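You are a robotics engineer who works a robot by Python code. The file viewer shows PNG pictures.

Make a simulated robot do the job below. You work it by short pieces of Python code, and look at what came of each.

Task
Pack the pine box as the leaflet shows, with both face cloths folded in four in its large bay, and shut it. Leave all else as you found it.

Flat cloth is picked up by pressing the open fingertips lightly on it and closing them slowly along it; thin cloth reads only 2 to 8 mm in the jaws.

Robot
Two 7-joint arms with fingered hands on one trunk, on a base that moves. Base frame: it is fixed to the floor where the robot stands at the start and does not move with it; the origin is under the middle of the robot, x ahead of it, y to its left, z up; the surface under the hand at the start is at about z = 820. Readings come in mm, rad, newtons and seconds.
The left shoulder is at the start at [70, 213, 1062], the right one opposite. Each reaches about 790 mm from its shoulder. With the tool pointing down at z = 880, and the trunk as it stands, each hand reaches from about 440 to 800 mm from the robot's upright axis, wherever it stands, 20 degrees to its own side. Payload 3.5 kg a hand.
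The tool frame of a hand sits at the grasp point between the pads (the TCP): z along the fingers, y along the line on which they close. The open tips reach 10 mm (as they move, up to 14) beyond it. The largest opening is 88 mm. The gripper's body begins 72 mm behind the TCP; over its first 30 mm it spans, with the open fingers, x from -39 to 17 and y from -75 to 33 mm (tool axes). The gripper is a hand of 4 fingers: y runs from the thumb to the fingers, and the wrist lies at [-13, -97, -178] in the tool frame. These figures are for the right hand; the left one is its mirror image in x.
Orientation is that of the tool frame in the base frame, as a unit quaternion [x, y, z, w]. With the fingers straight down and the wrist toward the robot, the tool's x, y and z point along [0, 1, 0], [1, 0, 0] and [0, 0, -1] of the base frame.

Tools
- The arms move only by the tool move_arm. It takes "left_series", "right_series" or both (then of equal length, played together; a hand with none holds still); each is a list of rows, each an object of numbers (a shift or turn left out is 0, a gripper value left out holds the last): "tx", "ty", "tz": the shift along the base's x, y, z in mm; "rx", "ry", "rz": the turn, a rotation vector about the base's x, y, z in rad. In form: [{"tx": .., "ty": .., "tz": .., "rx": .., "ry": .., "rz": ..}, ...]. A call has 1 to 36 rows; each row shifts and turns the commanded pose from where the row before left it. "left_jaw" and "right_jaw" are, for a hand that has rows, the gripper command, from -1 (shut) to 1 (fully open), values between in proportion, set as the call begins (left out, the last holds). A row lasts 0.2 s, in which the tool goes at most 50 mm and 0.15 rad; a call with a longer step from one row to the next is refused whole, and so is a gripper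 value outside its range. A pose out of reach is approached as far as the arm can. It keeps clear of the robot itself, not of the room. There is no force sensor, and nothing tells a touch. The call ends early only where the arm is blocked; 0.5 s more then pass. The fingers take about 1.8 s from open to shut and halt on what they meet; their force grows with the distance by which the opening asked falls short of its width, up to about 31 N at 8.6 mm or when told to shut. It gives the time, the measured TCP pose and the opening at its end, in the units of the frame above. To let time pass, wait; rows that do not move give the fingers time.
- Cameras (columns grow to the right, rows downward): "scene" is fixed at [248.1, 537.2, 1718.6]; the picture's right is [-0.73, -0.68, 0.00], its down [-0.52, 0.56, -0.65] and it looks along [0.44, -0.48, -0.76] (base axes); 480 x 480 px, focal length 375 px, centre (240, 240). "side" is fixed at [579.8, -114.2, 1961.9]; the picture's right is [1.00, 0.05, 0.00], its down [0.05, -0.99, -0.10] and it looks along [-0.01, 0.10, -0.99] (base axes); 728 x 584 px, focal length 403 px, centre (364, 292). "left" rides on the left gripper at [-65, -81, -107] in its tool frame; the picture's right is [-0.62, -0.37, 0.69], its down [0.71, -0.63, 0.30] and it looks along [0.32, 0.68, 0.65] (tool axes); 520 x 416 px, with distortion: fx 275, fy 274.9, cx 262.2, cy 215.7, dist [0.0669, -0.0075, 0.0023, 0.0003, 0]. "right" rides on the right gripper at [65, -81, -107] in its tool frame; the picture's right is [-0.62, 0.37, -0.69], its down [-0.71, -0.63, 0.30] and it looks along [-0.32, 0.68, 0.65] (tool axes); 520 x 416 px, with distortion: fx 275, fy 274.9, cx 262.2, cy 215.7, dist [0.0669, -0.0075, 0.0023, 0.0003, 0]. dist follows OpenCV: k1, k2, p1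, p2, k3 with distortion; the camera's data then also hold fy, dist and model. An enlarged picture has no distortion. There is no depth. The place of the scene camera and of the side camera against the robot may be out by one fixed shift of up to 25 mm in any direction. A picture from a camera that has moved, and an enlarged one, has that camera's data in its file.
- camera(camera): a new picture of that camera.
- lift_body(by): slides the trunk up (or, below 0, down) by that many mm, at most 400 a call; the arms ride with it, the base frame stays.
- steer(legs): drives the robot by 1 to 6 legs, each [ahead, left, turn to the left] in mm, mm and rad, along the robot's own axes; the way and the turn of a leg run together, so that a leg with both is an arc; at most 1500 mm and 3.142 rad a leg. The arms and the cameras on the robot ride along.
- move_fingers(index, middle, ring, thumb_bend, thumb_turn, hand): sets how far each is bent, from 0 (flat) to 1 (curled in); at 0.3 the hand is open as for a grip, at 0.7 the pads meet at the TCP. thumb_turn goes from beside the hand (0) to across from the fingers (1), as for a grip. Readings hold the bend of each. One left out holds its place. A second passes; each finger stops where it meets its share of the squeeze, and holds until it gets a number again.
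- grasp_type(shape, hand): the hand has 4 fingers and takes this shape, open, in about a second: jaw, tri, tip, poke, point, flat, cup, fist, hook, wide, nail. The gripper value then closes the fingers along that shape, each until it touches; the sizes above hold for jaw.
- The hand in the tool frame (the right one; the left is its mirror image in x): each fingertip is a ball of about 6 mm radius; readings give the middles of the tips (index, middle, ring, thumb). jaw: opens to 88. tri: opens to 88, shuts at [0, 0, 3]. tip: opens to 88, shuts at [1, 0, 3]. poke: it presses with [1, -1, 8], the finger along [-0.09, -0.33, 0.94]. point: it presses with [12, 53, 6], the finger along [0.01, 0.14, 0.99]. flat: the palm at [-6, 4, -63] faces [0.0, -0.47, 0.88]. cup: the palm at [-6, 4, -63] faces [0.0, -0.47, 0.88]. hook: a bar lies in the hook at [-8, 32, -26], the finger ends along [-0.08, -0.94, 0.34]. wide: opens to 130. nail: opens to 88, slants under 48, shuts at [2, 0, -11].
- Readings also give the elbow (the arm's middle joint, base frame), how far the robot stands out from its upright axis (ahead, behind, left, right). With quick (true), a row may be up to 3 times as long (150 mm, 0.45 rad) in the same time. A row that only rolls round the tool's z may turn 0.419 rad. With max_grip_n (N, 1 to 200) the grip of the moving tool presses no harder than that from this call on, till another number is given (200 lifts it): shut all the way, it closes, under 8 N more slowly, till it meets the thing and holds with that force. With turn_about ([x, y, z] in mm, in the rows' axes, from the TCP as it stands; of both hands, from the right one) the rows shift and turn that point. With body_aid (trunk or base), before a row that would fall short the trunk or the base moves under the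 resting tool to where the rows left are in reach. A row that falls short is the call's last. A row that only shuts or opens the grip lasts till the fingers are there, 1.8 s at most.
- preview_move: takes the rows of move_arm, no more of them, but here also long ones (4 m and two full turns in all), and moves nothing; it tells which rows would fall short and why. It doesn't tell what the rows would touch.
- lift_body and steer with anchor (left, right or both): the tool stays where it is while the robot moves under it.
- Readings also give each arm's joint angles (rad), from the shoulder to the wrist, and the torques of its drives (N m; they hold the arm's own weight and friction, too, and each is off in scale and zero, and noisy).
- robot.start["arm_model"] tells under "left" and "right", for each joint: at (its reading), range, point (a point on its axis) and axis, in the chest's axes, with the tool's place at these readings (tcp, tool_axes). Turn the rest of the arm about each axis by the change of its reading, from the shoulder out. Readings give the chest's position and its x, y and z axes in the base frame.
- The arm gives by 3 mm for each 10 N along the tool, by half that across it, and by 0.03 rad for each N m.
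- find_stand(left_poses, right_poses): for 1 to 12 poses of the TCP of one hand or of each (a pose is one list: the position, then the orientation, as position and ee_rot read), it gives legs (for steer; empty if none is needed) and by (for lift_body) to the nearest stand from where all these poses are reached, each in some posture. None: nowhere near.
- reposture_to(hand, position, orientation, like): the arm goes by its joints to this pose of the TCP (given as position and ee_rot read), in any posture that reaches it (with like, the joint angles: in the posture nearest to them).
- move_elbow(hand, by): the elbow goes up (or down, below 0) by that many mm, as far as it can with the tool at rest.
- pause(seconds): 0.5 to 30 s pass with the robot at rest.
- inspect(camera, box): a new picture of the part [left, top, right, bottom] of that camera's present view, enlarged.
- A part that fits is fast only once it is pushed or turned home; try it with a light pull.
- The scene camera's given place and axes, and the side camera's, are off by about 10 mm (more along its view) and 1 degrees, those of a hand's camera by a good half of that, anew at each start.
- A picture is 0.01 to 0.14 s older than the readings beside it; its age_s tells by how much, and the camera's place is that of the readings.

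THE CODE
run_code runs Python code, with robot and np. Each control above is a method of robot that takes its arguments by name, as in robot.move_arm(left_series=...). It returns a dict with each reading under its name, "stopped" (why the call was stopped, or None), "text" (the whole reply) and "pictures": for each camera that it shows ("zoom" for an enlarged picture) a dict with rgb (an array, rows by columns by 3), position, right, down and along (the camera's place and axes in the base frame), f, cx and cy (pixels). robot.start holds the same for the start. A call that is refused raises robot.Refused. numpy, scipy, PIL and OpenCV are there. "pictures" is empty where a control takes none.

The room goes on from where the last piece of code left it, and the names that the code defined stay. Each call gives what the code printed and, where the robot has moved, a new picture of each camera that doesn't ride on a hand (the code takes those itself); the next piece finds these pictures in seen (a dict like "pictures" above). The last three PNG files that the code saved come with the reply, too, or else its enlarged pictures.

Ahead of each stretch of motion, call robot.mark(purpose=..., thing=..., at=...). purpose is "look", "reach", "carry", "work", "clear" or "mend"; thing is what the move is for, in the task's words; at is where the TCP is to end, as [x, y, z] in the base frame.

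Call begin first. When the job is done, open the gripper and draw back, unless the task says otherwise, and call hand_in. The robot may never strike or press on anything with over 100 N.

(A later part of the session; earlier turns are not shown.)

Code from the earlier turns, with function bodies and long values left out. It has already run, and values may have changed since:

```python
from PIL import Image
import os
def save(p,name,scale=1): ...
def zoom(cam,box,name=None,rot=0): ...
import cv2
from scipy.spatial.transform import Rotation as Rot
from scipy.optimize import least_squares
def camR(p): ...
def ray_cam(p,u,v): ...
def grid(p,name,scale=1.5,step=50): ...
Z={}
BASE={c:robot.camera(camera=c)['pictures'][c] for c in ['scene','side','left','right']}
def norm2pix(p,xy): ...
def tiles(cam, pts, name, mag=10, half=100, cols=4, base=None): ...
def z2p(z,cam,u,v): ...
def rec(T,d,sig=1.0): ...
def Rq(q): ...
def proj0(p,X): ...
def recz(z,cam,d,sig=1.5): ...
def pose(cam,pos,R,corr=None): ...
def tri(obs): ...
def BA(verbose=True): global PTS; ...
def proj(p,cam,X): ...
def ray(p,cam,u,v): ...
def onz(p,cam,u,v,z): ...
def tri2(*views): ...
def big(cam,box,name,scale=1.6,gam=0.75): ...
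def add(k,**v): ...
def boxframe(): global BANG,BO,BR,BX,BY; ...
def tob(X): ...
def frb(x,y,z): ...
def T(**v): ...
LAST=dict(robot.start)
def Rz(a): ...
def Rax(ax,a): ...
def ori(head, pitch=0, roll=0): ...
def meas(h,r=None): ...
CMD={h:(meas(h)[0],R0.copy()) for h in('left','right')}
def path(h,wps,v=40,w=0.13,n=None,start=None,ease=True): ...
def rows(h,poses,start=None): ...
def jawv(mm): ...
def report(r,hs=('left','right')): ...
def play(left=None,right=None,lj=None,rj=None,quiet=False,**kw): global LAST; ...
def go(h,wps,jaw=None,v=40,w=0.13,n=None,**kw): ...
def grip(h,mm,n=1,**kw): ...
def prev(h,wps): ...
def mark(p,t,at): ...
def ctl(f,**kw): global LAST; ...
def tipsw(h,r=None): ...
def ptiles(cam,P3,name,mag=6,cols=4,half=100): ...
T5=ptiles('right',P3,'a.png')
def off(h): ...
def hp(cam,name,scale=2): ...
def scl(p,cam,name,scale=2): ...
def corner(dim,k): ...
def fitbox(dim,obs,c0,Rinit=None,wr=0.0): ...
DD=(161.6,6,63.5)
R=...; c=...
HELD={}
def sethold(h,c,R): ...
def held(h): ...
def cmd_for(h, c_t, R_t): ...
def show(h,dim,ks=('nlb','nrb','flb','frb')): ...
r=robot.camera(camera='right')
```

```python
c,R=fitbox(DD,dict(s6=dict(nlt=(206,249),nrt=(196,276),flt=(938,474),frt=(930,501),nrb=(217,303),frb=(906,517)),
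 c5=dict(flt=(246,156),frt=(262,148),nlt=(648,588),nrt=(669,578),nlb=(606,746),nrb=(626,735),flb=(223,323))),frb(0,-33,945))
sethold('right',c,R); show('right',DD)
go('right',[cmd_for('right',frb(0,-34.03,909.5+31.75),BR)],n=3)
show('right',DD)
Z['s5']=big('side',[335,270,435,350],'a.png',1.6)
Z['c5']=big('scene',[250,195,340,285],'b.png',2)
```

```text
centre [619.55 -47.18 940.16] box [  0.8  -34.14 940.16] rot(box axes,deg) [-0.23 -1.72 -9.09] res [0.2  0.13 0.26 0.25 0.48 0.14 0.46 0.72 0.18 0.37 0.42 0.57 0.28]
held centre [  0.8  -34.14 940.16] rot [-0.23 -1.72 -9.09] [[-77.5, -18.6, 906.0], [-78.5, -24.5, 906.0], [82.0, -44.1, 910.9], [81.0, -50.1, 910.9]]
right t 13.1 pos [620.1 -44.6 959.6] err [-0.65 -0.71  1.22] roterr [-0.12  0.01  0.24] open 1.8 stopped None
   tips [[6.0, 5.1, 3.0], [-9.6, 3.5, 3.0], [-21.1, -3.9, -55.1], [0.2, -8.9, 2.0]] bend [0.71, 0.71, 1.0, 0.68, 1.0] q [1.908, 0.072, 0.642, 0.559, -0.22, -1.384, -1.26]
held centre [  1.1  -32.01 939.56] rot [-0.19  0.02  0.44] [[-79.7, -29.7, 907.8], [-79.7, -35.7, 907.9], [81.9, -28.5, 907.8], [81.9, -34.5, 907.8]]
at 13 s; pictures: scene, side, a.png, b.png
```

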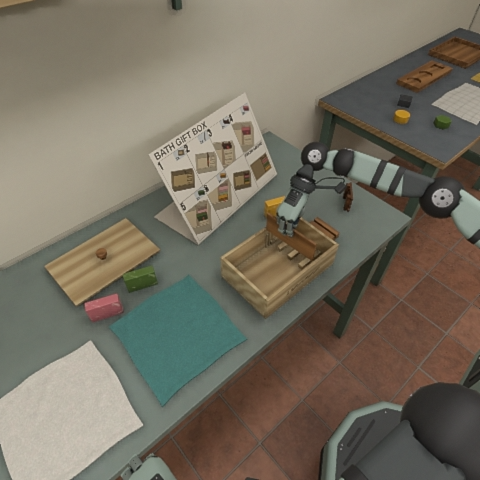

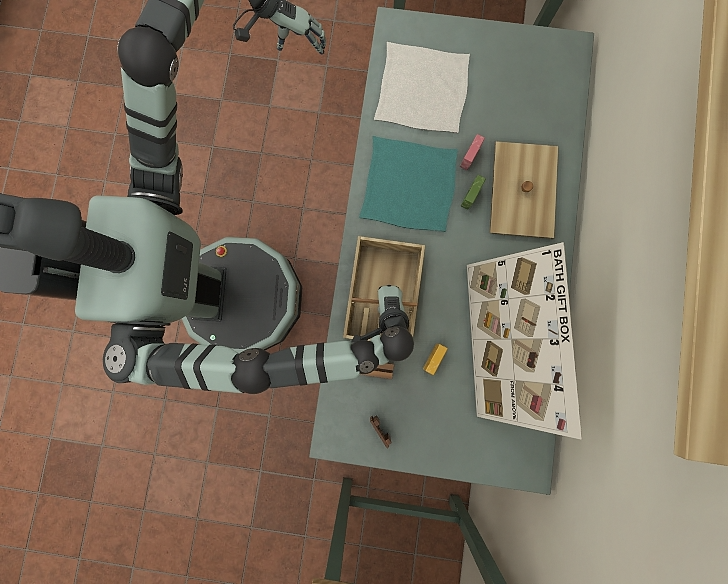

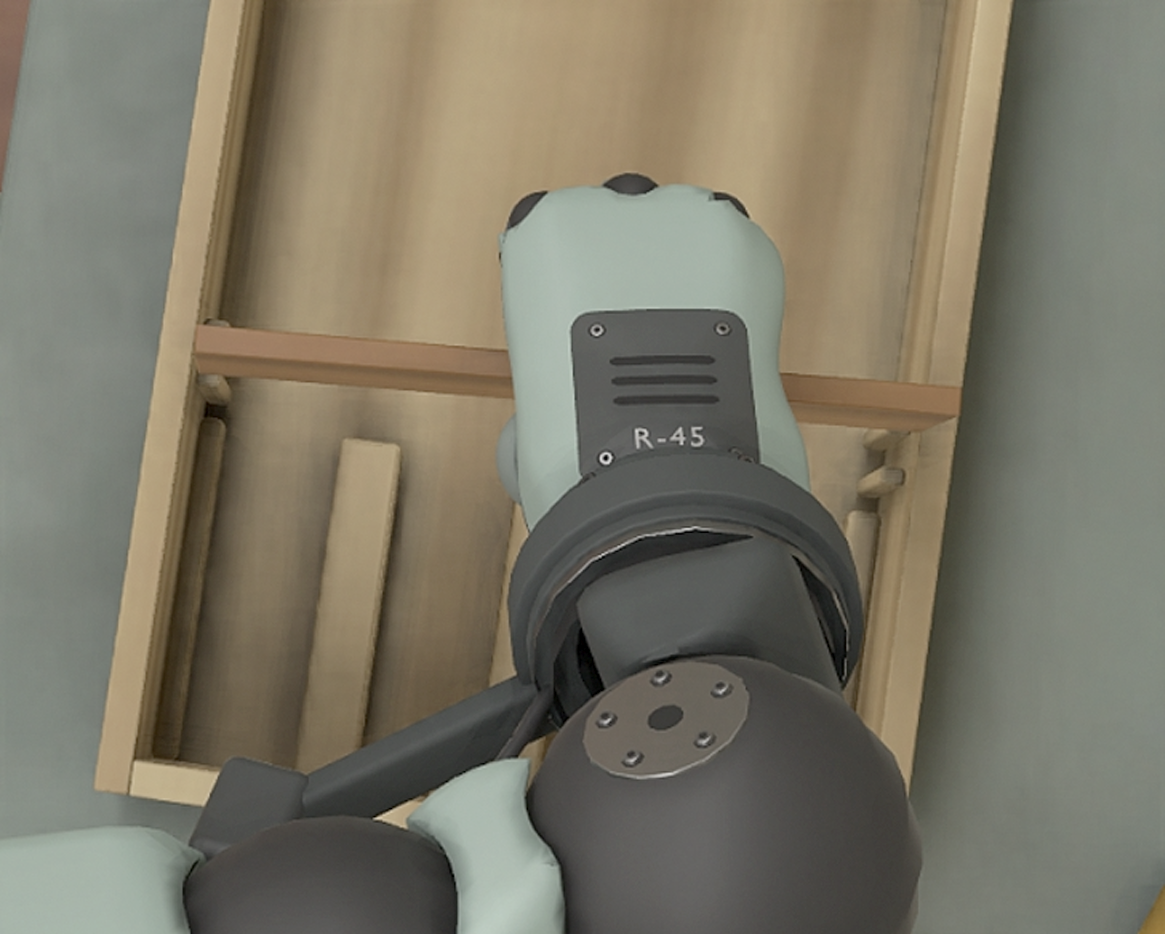

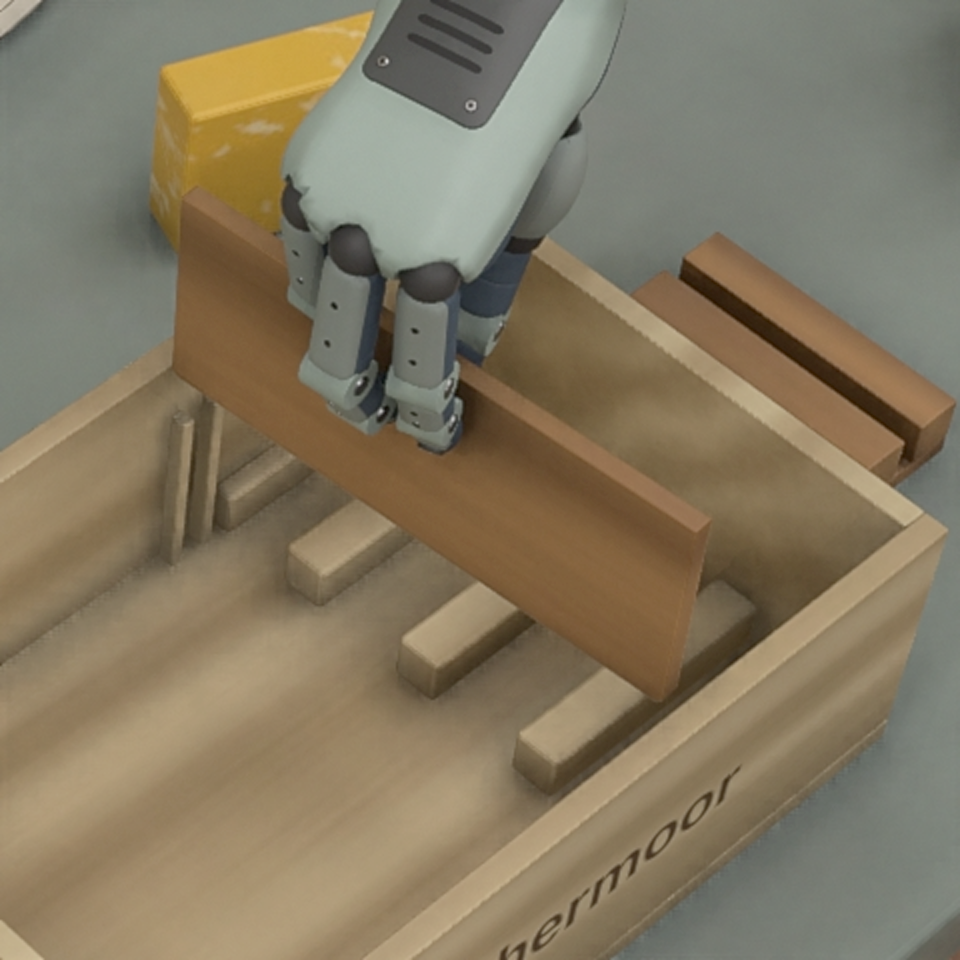

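```python
c,R=fitbox(DD,dict(s5=dict(nlt=(197,324),nrt=(195,352),flt=(960,388),frt=(959,415),nrb=(199,372),frb=(915,434)),
 c5=dict(flt=(183,196),frt=(197,186),nlt=(696,532),nrt=(712,520),nlb=(661,704),nrb=(677,690),flb=(172,369))),frb(0,-33,945))
sethold('right',c,R); show('right',DD,('nlb','nrb','flb','frb','nlt','flt'))
Z['r5']=hp('right','a.png')
T7=ptiles('right',{k:c+R@corner(DD,k) for k in('nrb','frb','nrt','frt')},'b.png',mag=5,half=140,cols=4)
```

```text
centre [620.31 -45.83 941.22] box [  1.44 -32.72 941.22] rot(box axes,deg) [0.05 1.74 3.51] res [0.08 0.02 0.21 0.25 0.18 0.54 0.4  0.65 0.19 0.3  0.35 0.44 0.54]
held centre [  1.44 -32.72 941.22] rot [0.05 1.74 3.51] [[-80.3, -34.7, 912.0], [-80.0, -40.7, 911.9], [80.9, -24.8, 907.0], [81.3, -30.8, 907.0], [-78.4, -34.7, 975.4], [82.8, -24.8, 970.5]]
at 13 s; pictures: a.png, b.png
```

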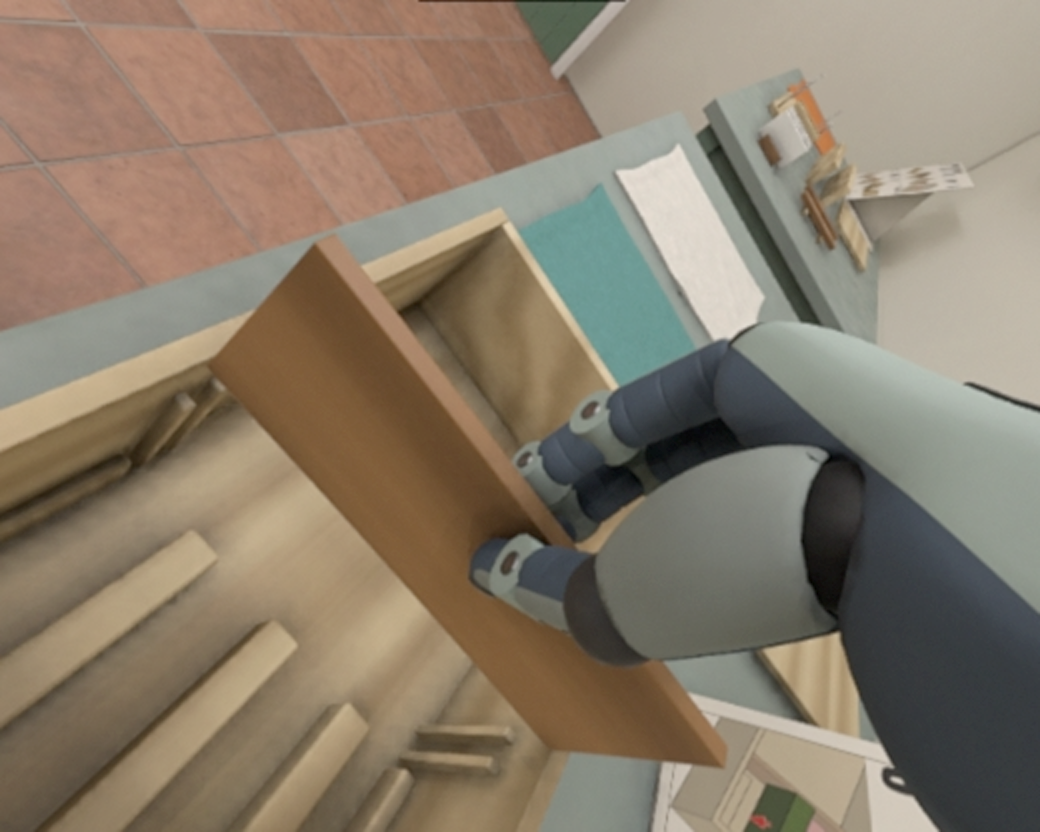

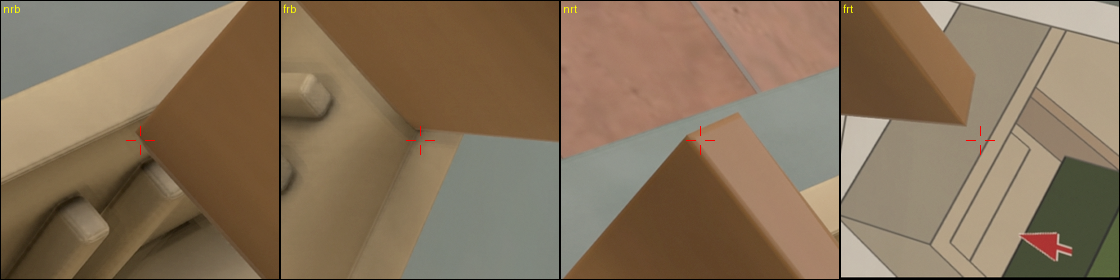

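```python
CAMT={}
for h in('left','right'):
    p,Q=meas(h,robot.start); b=BASE[h]; CAMT[h]=(Q.T@(np.array(b['position'])-p),camR(b)@Q)
    print(h,CAMT[h][0])
def tcp_from(pic,h):
    Q=camR(pic).T@CAMT[h][1]; Q=Rot.from_matrix(Q).as_matrix(); return np.array(pic['position'])-Q@CAMT[h][0],Q
p,Q=tcp_from(Z['r5'],'right'); print(p,meas('right')[0],np.degrees(Rot.from_matrix(Q@meas('right')[1].T).as_rotvec()),CMD['right'][0])
print(LAST['text'])
```

```text
left [ -65.45  -81.65 -107.28]
right [  64.39  -82.   -108.48]
[618.58 -42.76 957.61] [620.1 -44.6 959.6] [ 0.09 -0.09  0.07] [620.75 -43.89 958.38]
time: 13.1
left_position: [387.2, 536.0, 1068.6]
left_ee_rot: [0.707, 0.707, -0.001, -0.001]
left_opening: 87.8
left_shape: jaw
left_bend: [0.3, 0.3, 0.3, 0.3, 0.97]
left_fingertips: [[-5.1, 49.3, 1.6], [9.3, 50.0, 3.5], [22.5, 49.2, 0.0], [-0.1, -49.9, 1.1]]
left_joint angles: [2.766, 0.283, -1.325, 1.522, -1.183, -0.543, -0.274]
left_joint torques: [6.76, -8.94, -1.87, -4.95, -0.2, 0.53, 0.04]
left_elbow: [178.4, 322.0, 1316.8]
right_position: [620.1, -44.6, 959.6]
right_ee_rot: [-0.04, 0.999, 0.009, -0.014]
right_opening: 1.8
right_shape: tri
right_bend: [0.71, 0.71, 1.0, 0.68, 1.0]
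right_fingertips: [[6.0, 5.1, 3.0], [-9.6, 3.5, 3.0], [-21.1, -3.9, -55.1], [0.2, -8.9, 2.0]]
right_joint angles: [1.908, 0.072, 0.642, 0.559, -0.22, -1.384, -1.26]
right_joint torques: [18.1, 1.45, 2.71, -4.14, -0.54, 0.21, 0.06]
right_elbow: [358.0, -218.0, 1138.9]
right joints allow a turn about the tool's z of: [2.269, 0.0]
trunk travel left (down, up): [-625.0, 215.0]
robot x, y, heading: [-3.2, 0.1, -0.001]
stands out: [694.0, 265.0, 594.0, 287.0]
chest position: [4.7, 0.7, 1062.5]
chest axes: [[1.0, 0.0, -0.0033], [0.0, 1.0, -0.0012], [0.0033, 0.0012, 1.0]]
at 13 s; pictures: none, as the robot has not moved
```

```python
p,Q=tcp_from(T5['box_nr']['base'],'right'); print(p,'vs [611.2 -223.4 910.6]')
for h in('left','right'):
    for i in range(2):
        b=robot.camera(camera=h); print(list(b.keys())); b=b['pictures'][h]; print(b['position'],tcp_from(b,h)[0])
r=robot.preview_move(right_series=[dict(tx=0.0)]); print(r.keys()); print(r['text'])
```

```text
[ 610.61 -221.74  909.96] vs [611.2 -223.4 910.6]
['stopped', 'text', 'taken', 'pictures']
[ 305.8  470.5 1176.1] [ 387.21  535.99 1068.66]
['stopped', 'text', 'taken', 'pictures']
[ 305.8  470.5 1176.1] [ 387.21  535.99 1068.66]
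['stopped', 'text', 'taken', 'pictures']
[ 564.  -131.7 1066. ] [618.58 -42.76 957.61]
['stopped', 'text', 'taken', 'pictures']
[ 564.  -131.7 1066. ] [618.58 -42.76 957.61]
dict_keys(['stopped', 'text', 'every row is in reach', 'right fingertips at the last pose, as now bent (base frame)', 'pictures'])
every row is in reach
right fingertips at the last pose, as now bent (base frame): [[613.0, -41.0, 957.0], [628.0, -42.0, 956.0], [642.0, -49.0, 1014.0], [620.0, -54.0, 957.0]]
at 13 s; pictures: scene, side
```

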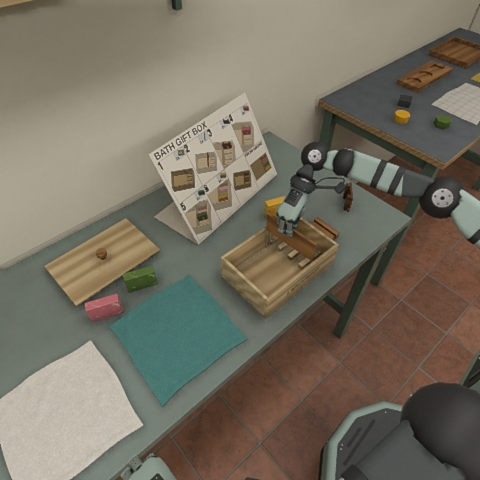

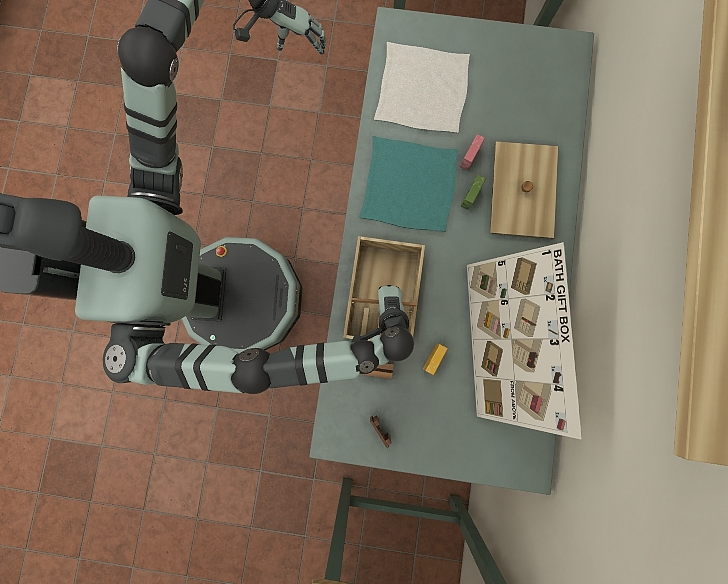

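```python
def sethold(h,c,R):
    p,Q=CMD[h]; HELD[h]=(Q.T@(c-p),Q.T@R)
def held(h):
    p,Q=CMD[h]; return p+Q@HELD[h][0],Q@HELD[h][1]
def cmd_for(h,c_t,R_t):
    Q=R_t@HELD[h][1].T; return (np.array(c_t)-Q@HELD[h][0],Q)
sethold('right',c,R)
Rm=BR@Rax([0,1,0],0.9)@Rz(1.5)
w1=cmd_for('right',frb(0,-33.6,909)+Rm@[0,0,31.75],Rm)
w2=cmd_for('right',frb(0,-34.03,901+31.75),BR)
w3=cmd_for('right',frb(0,-34.03,892+31.75),BR)
play(right=[w1,w2,w3])
Z['s5']=big('side',[335,270,435,350],'a.png',1.6)
Z['c5']=big('scene',[250,195,340,285],'b.png',2)
Z['r5']=hp('right','c.png')
```

```text
right t 14.2 pos [619.3 -44.9 941.2] err [0.5  0.13 0.29] roterr [ 0.33  0.06 -0.05] open 1.7 stopped None
   tips [[6.0, 5.1, 3.0], [-9.2, 3.5, 3.4], [-21.1, -3.9, -55.1], [0.2, -8.9, 2.0]] bend [0.71, 0.71, 1.0, 0.68, 1.0] q [1.983, 0.124, 0.572, 0.784, -0.251, -1.18, -1.23]
at 14 s; pictures: scene, side, a.png, b.png, c.png
```

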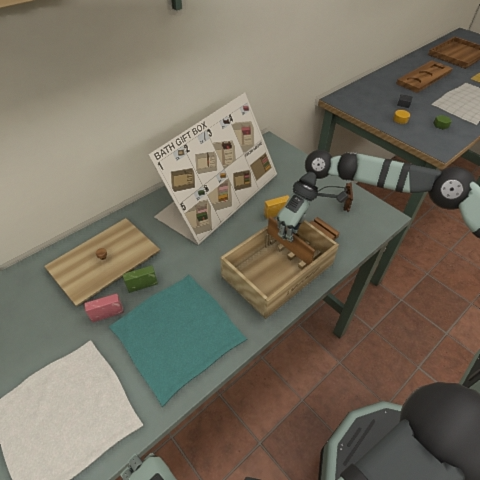

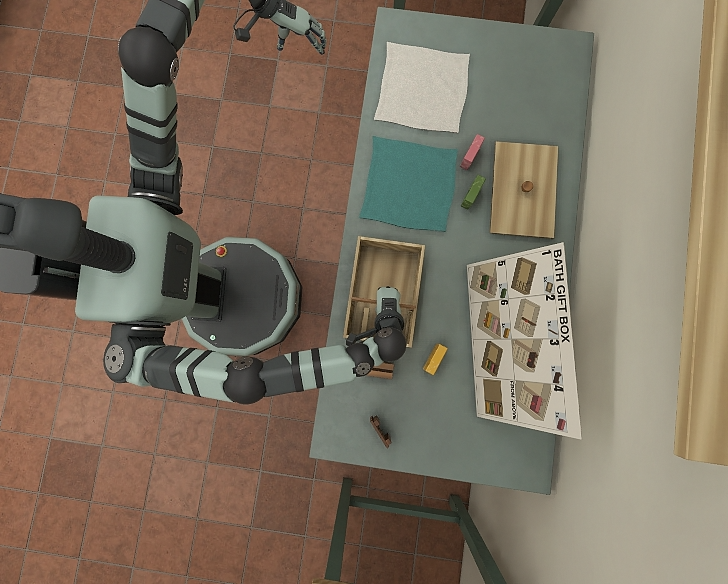

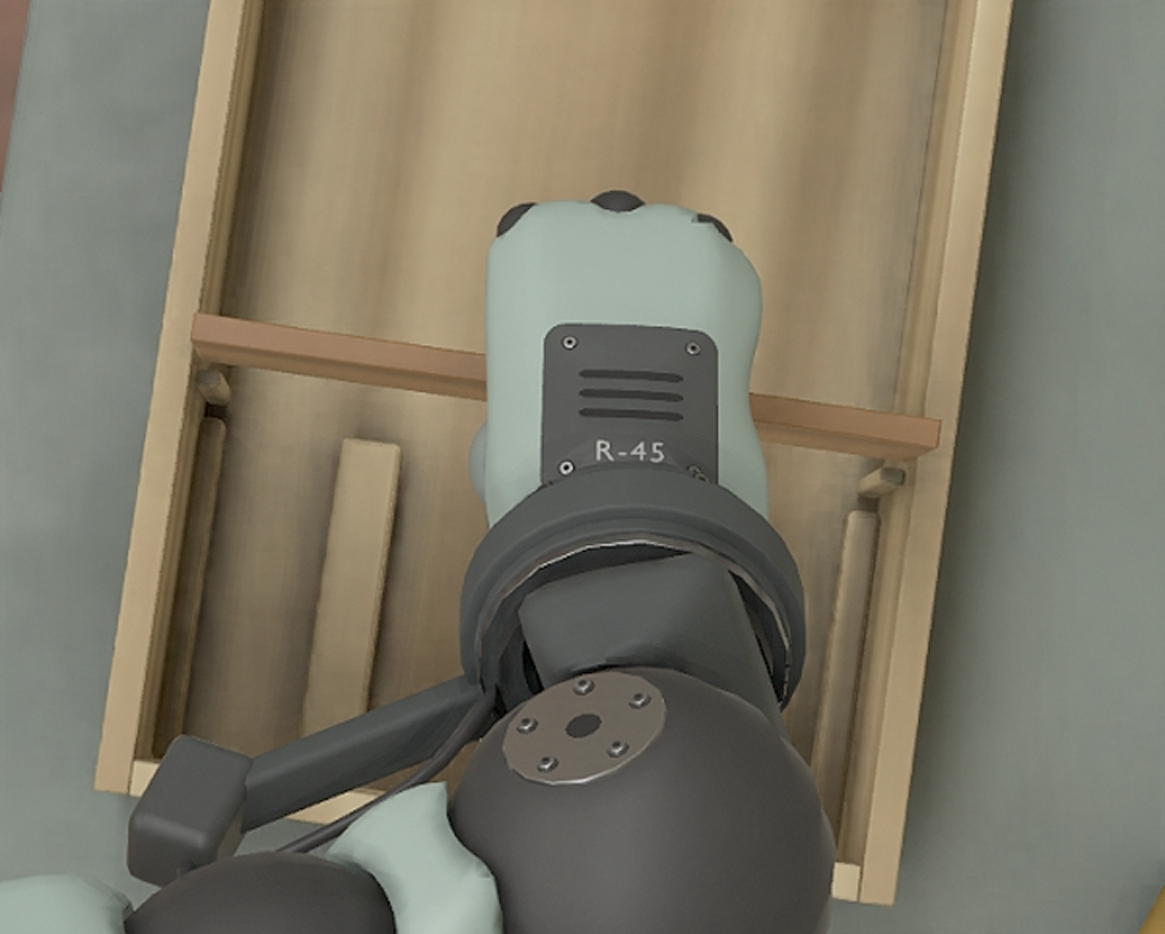

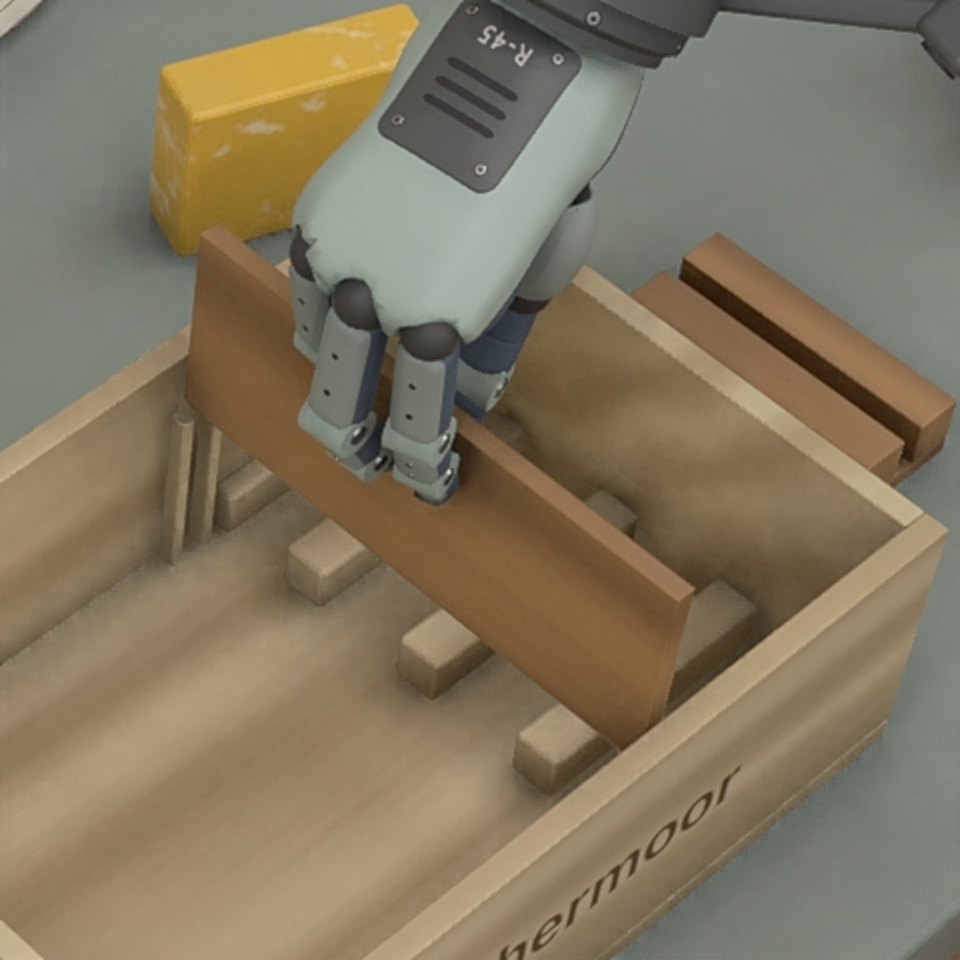

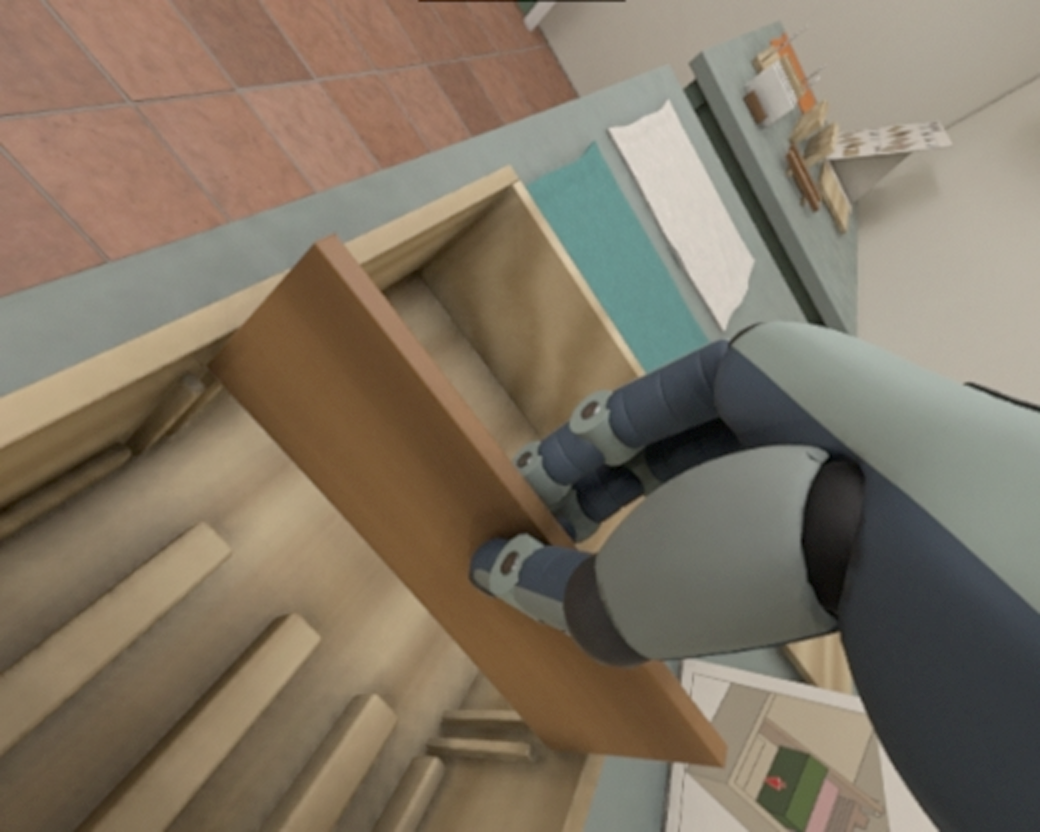

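```python
c,R=fitbox(DD,dict(s5=dict(nlt=(195,313),nrt=(191,340),flt=(941,421),frt=(938,449),nrb=(199,360),frb=(903,464)),
 c5=dict(flt=(200,235),frt=(215,225),nlt=(679,603),nrt=(694,591),flb=(184,400))),frb(0,-33,925))
sethold('right',c,R); show('right',DD)
PP={'near':frb(-79,-37,889),'far':frb(79,-37,889)}
ptiles('side',PP,'a.png',mag=24,half=200,cols=2);
ptiles('right',PP,'b.png',mag=8,half=200,cols=2);
ptiles('scene',{'far':frb(79,-33,889)},'c.png',mag=24,half=200,cols=1);
```

```text
centre [619.14 -46.77 922.24] box [  0.35 -33.76 922.24] rot(box axes,deg) [ 0.23  0.27 -0.08] res [0.14 0.13 0.31 0.47 1.04 0.43 0.31 0.7  0.55 0.36 0.54]
held centre [  0.35 -33.76 922.24] rot [ 0.23  0.27 -0.08] [[-80.6, -30.5, 890.9], [-80.6, -36.5, 890.9], [81.0, -30.7, 890.1], [81.0, -36.7, 890.1]]
at 14 s; pictures: a.png, b.png, c.png
```

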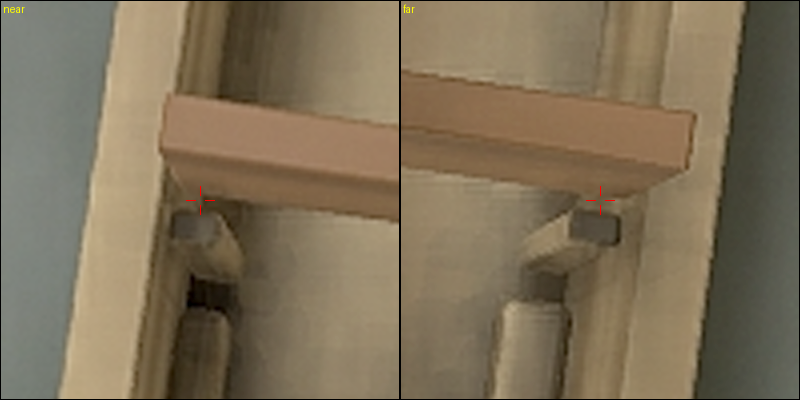

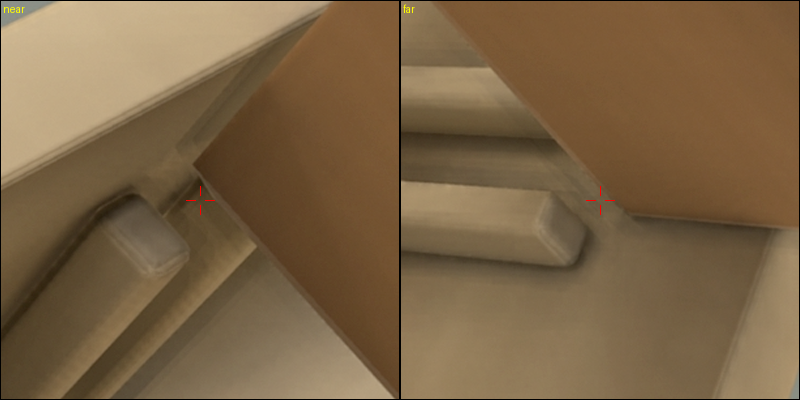

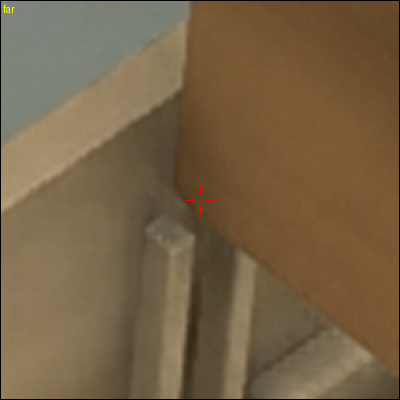

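```python
mark('work','divider',frb(0,-33,879))
Rt=BR
play(right=[cmd_for('right',frb(0,-34.2,z+31.75),Rt) for z in(889.5,886.5,883,878)])
Z['s5']=big('side',[335,270,435,350],'a.png',1.6)
Z['r5']=hp('right','b.png')
```

```text
right t 15.3 pos [618.4 -45.9 939.6] err [ 0.07 -0.54 11.19] roterr [ 0.13 -0.61 -0.13] open 1.0 stopped None
   tips [[8.2, 4.2, 3.4], [-9.2, 3.5, 3.4], [-21.1, -3.9, -55.1], [-0.9, -8.8, 1.3]] bend [0.71, 0.71, 1.0, 0.67, 1.0] q [1.979, 0.12, 0.56, 0.791, -0.258, -1.161, -1.237]
at 15 s; pictures: scene, side, a.png, b.png
```

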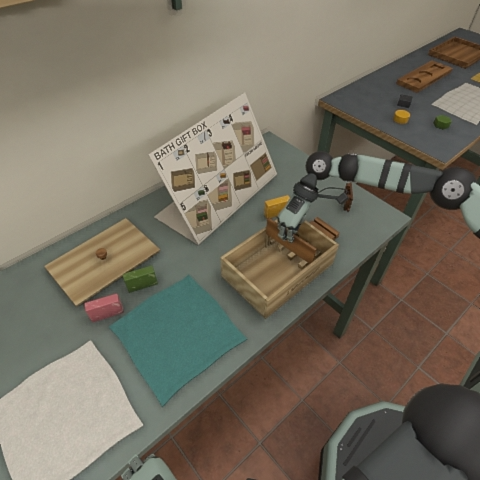

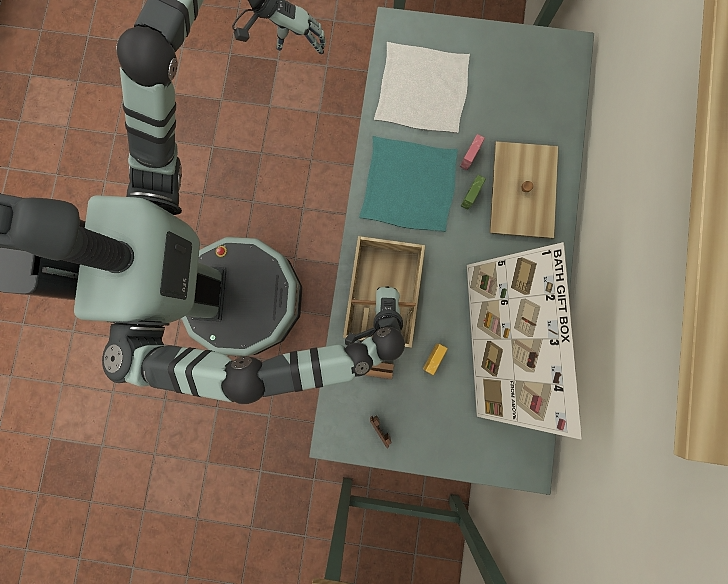

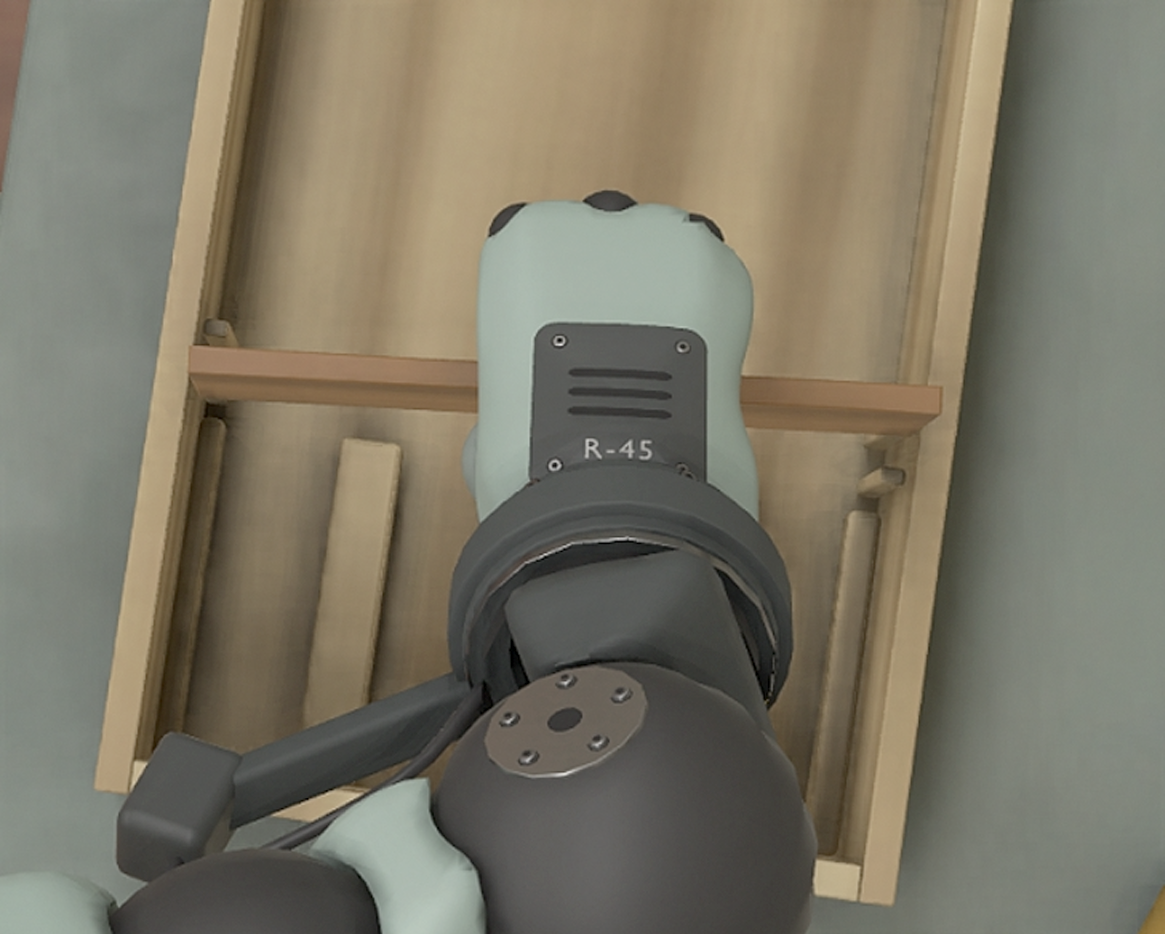

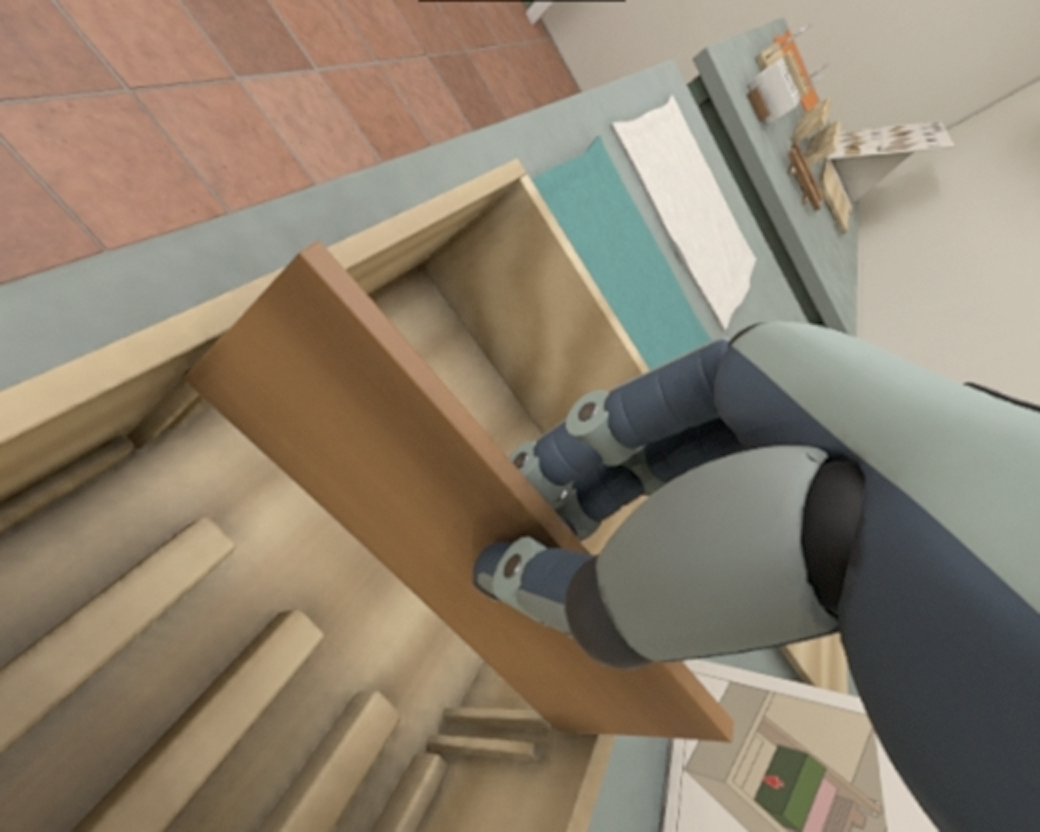

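```python
Z['c5']=big('scene',[250,195,340,285],'a.png',2)
ptiles('right',PP,'b.png',mag=8,half=200,cols=2);
print(LAST['right_joint torques'])
p,Q=tcp_from(Z['r5'],'right'); print(p)
```

```text
[8.74, -0.16, -0.12, -0.87, 0.23, -0.02, -0.1]
[617.85 -43.57 937.03]
at 15 s; pictures: a.png, b.png
```

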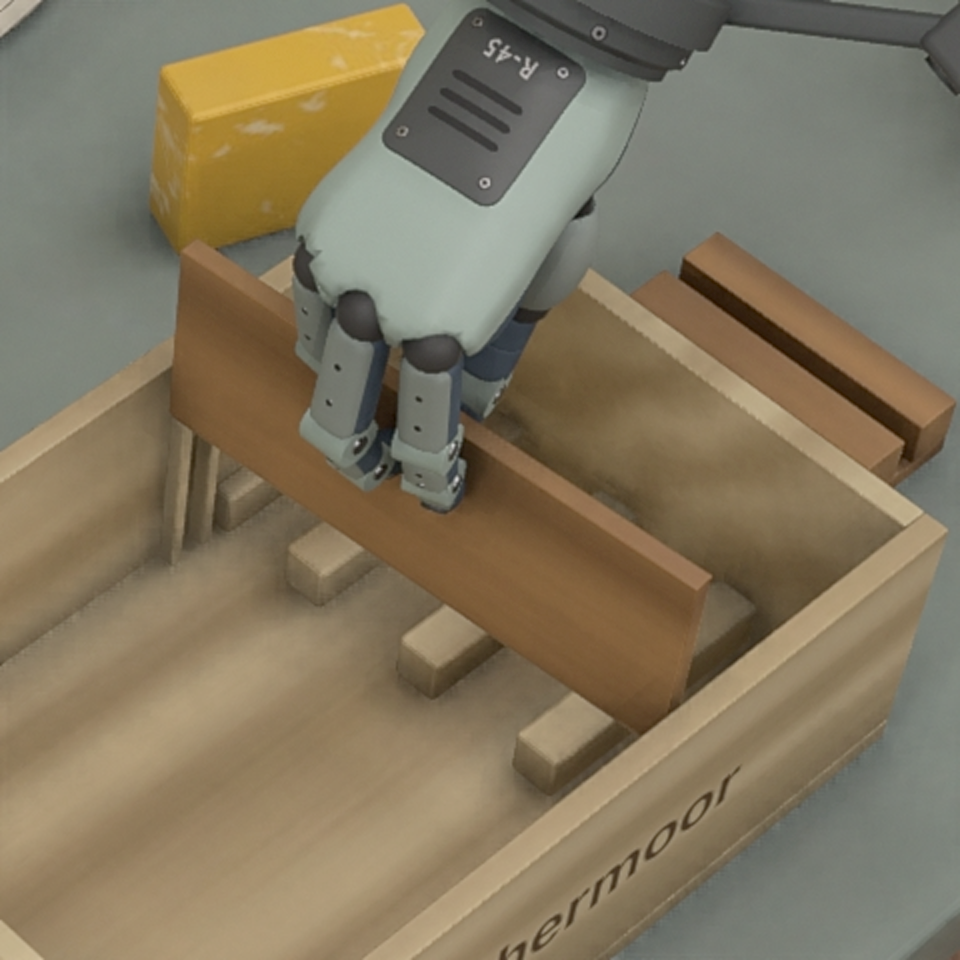

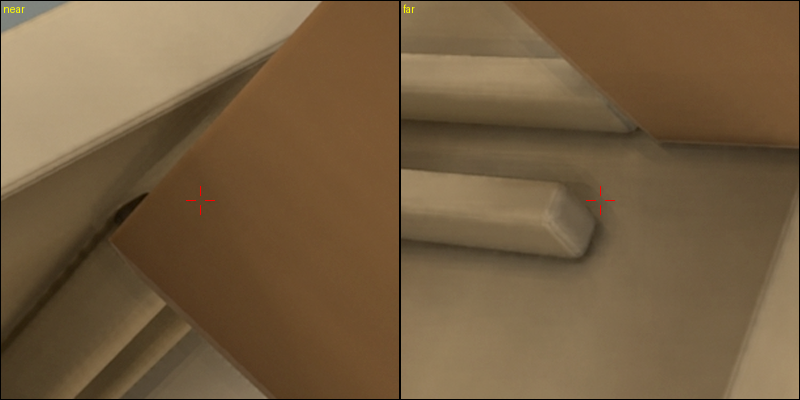

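```python
c,R=fitbox(DD,dict(s5=dict(nlt=(191,346),nrt=(190,374),flt=(942,388),frt=(941,416),nrb=(199,397),frb=(904,435)),
 c5=dict(flt=(181,250),frt=(197,239),nlt=(696,589),nrt=(711,576),flb=(169,411))),frb(0,-33,925))
print([tob(c+R@corner(DD,k)).round(1).tolist() for k in('nlb','nrb','flb','frb')])
c2_,R2_=fitbox(DD,dict(r5=dict(nrt=(302,251),nlt=(319,241),nrb=(189,379),frb=(550,731),frt=(732,742))),frb(0,-33,925))
print([tob(c2_+R2_@corner(DD,k)).round(1).tolist() for k in('nlb','nrb','flb','frb')])
```

```text
centre [619.24 -47.29 921.8 ] box [  0.5  -34.26 921.8 ] rot(box axes,deg) [-0.69  0.06  4.99] res [0.06 0.14 0.22 0.28 0.69 1.05 0.44 0.31 0.03 0.32 0.72]
[[-80.3, -38.7, 890.1], [-79.8, -44.7, 890.2], [80.7, -24.6, 889.9], [81.2, -30.6, 890.0]]
centre [619.31 -45.28 919.14] box [  0.4  -32.26 919.14] rot(box axes,deg) [-1.2  -0.6   4.08] res [0.13 0.26 0.32 0.92 0.84]
[[-80.0, -35.7, 886.5], [-79.6, -41.7, 886.7], [81.1, -24.2, 888.1], [81.6, -30.1, 888.2]]
at 15 s; pictures: none, as the robot has not moved
```

```python
mark('mend','divider',frb(0,-33,944))
p,Q=CMD['right']; pa=p+[0,0,12.0]
HELD['right']=(Q.T@(c-pa),Q.T@R)
w2=cmd_for('right',frb(0,-34.1,894+31.75),BR@Rz(-0.15))
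play(right=[(p+[0,0,9],Q),(p+[0,0,15],Q),w2,w2])
Z['s5']=big('side',[335,270,435,350],'a.png',1.6)
PP={'near':frb(-79,-37.1,890),'far':frb(79,-37.1,890)}
ptiles('side',PP,'b.png',mag=24,half=200,cols=2);
ptiles('right',PP,'c.png',mag=8,half=200,cols=2);
Z['c5']=big('scene',[250,195,340,285],'d.png',2); os.utime('a.png'); 
```

```text
right t 16.6 pos [616.3 -46.3 945.3] err [-1.67 -1.    0.92] roterr [ 0.15  0.11 -0.15] open 1.0 stopped None
   tips [[7.2, 5.4, 2.8], [-8.3, 3.2, 2.2], [-21.1, -3.9, -55.1], [-0.9, -8.8, 1.3]] bend [0.71, 0.71, 1.0, 0.67, 1.0] q [2.049, 0.148, 0.545, 0.908, -0.232, -1.066, -1.178]
at 17 s; pictures: scene, side, c.png, a.png, d.png
```

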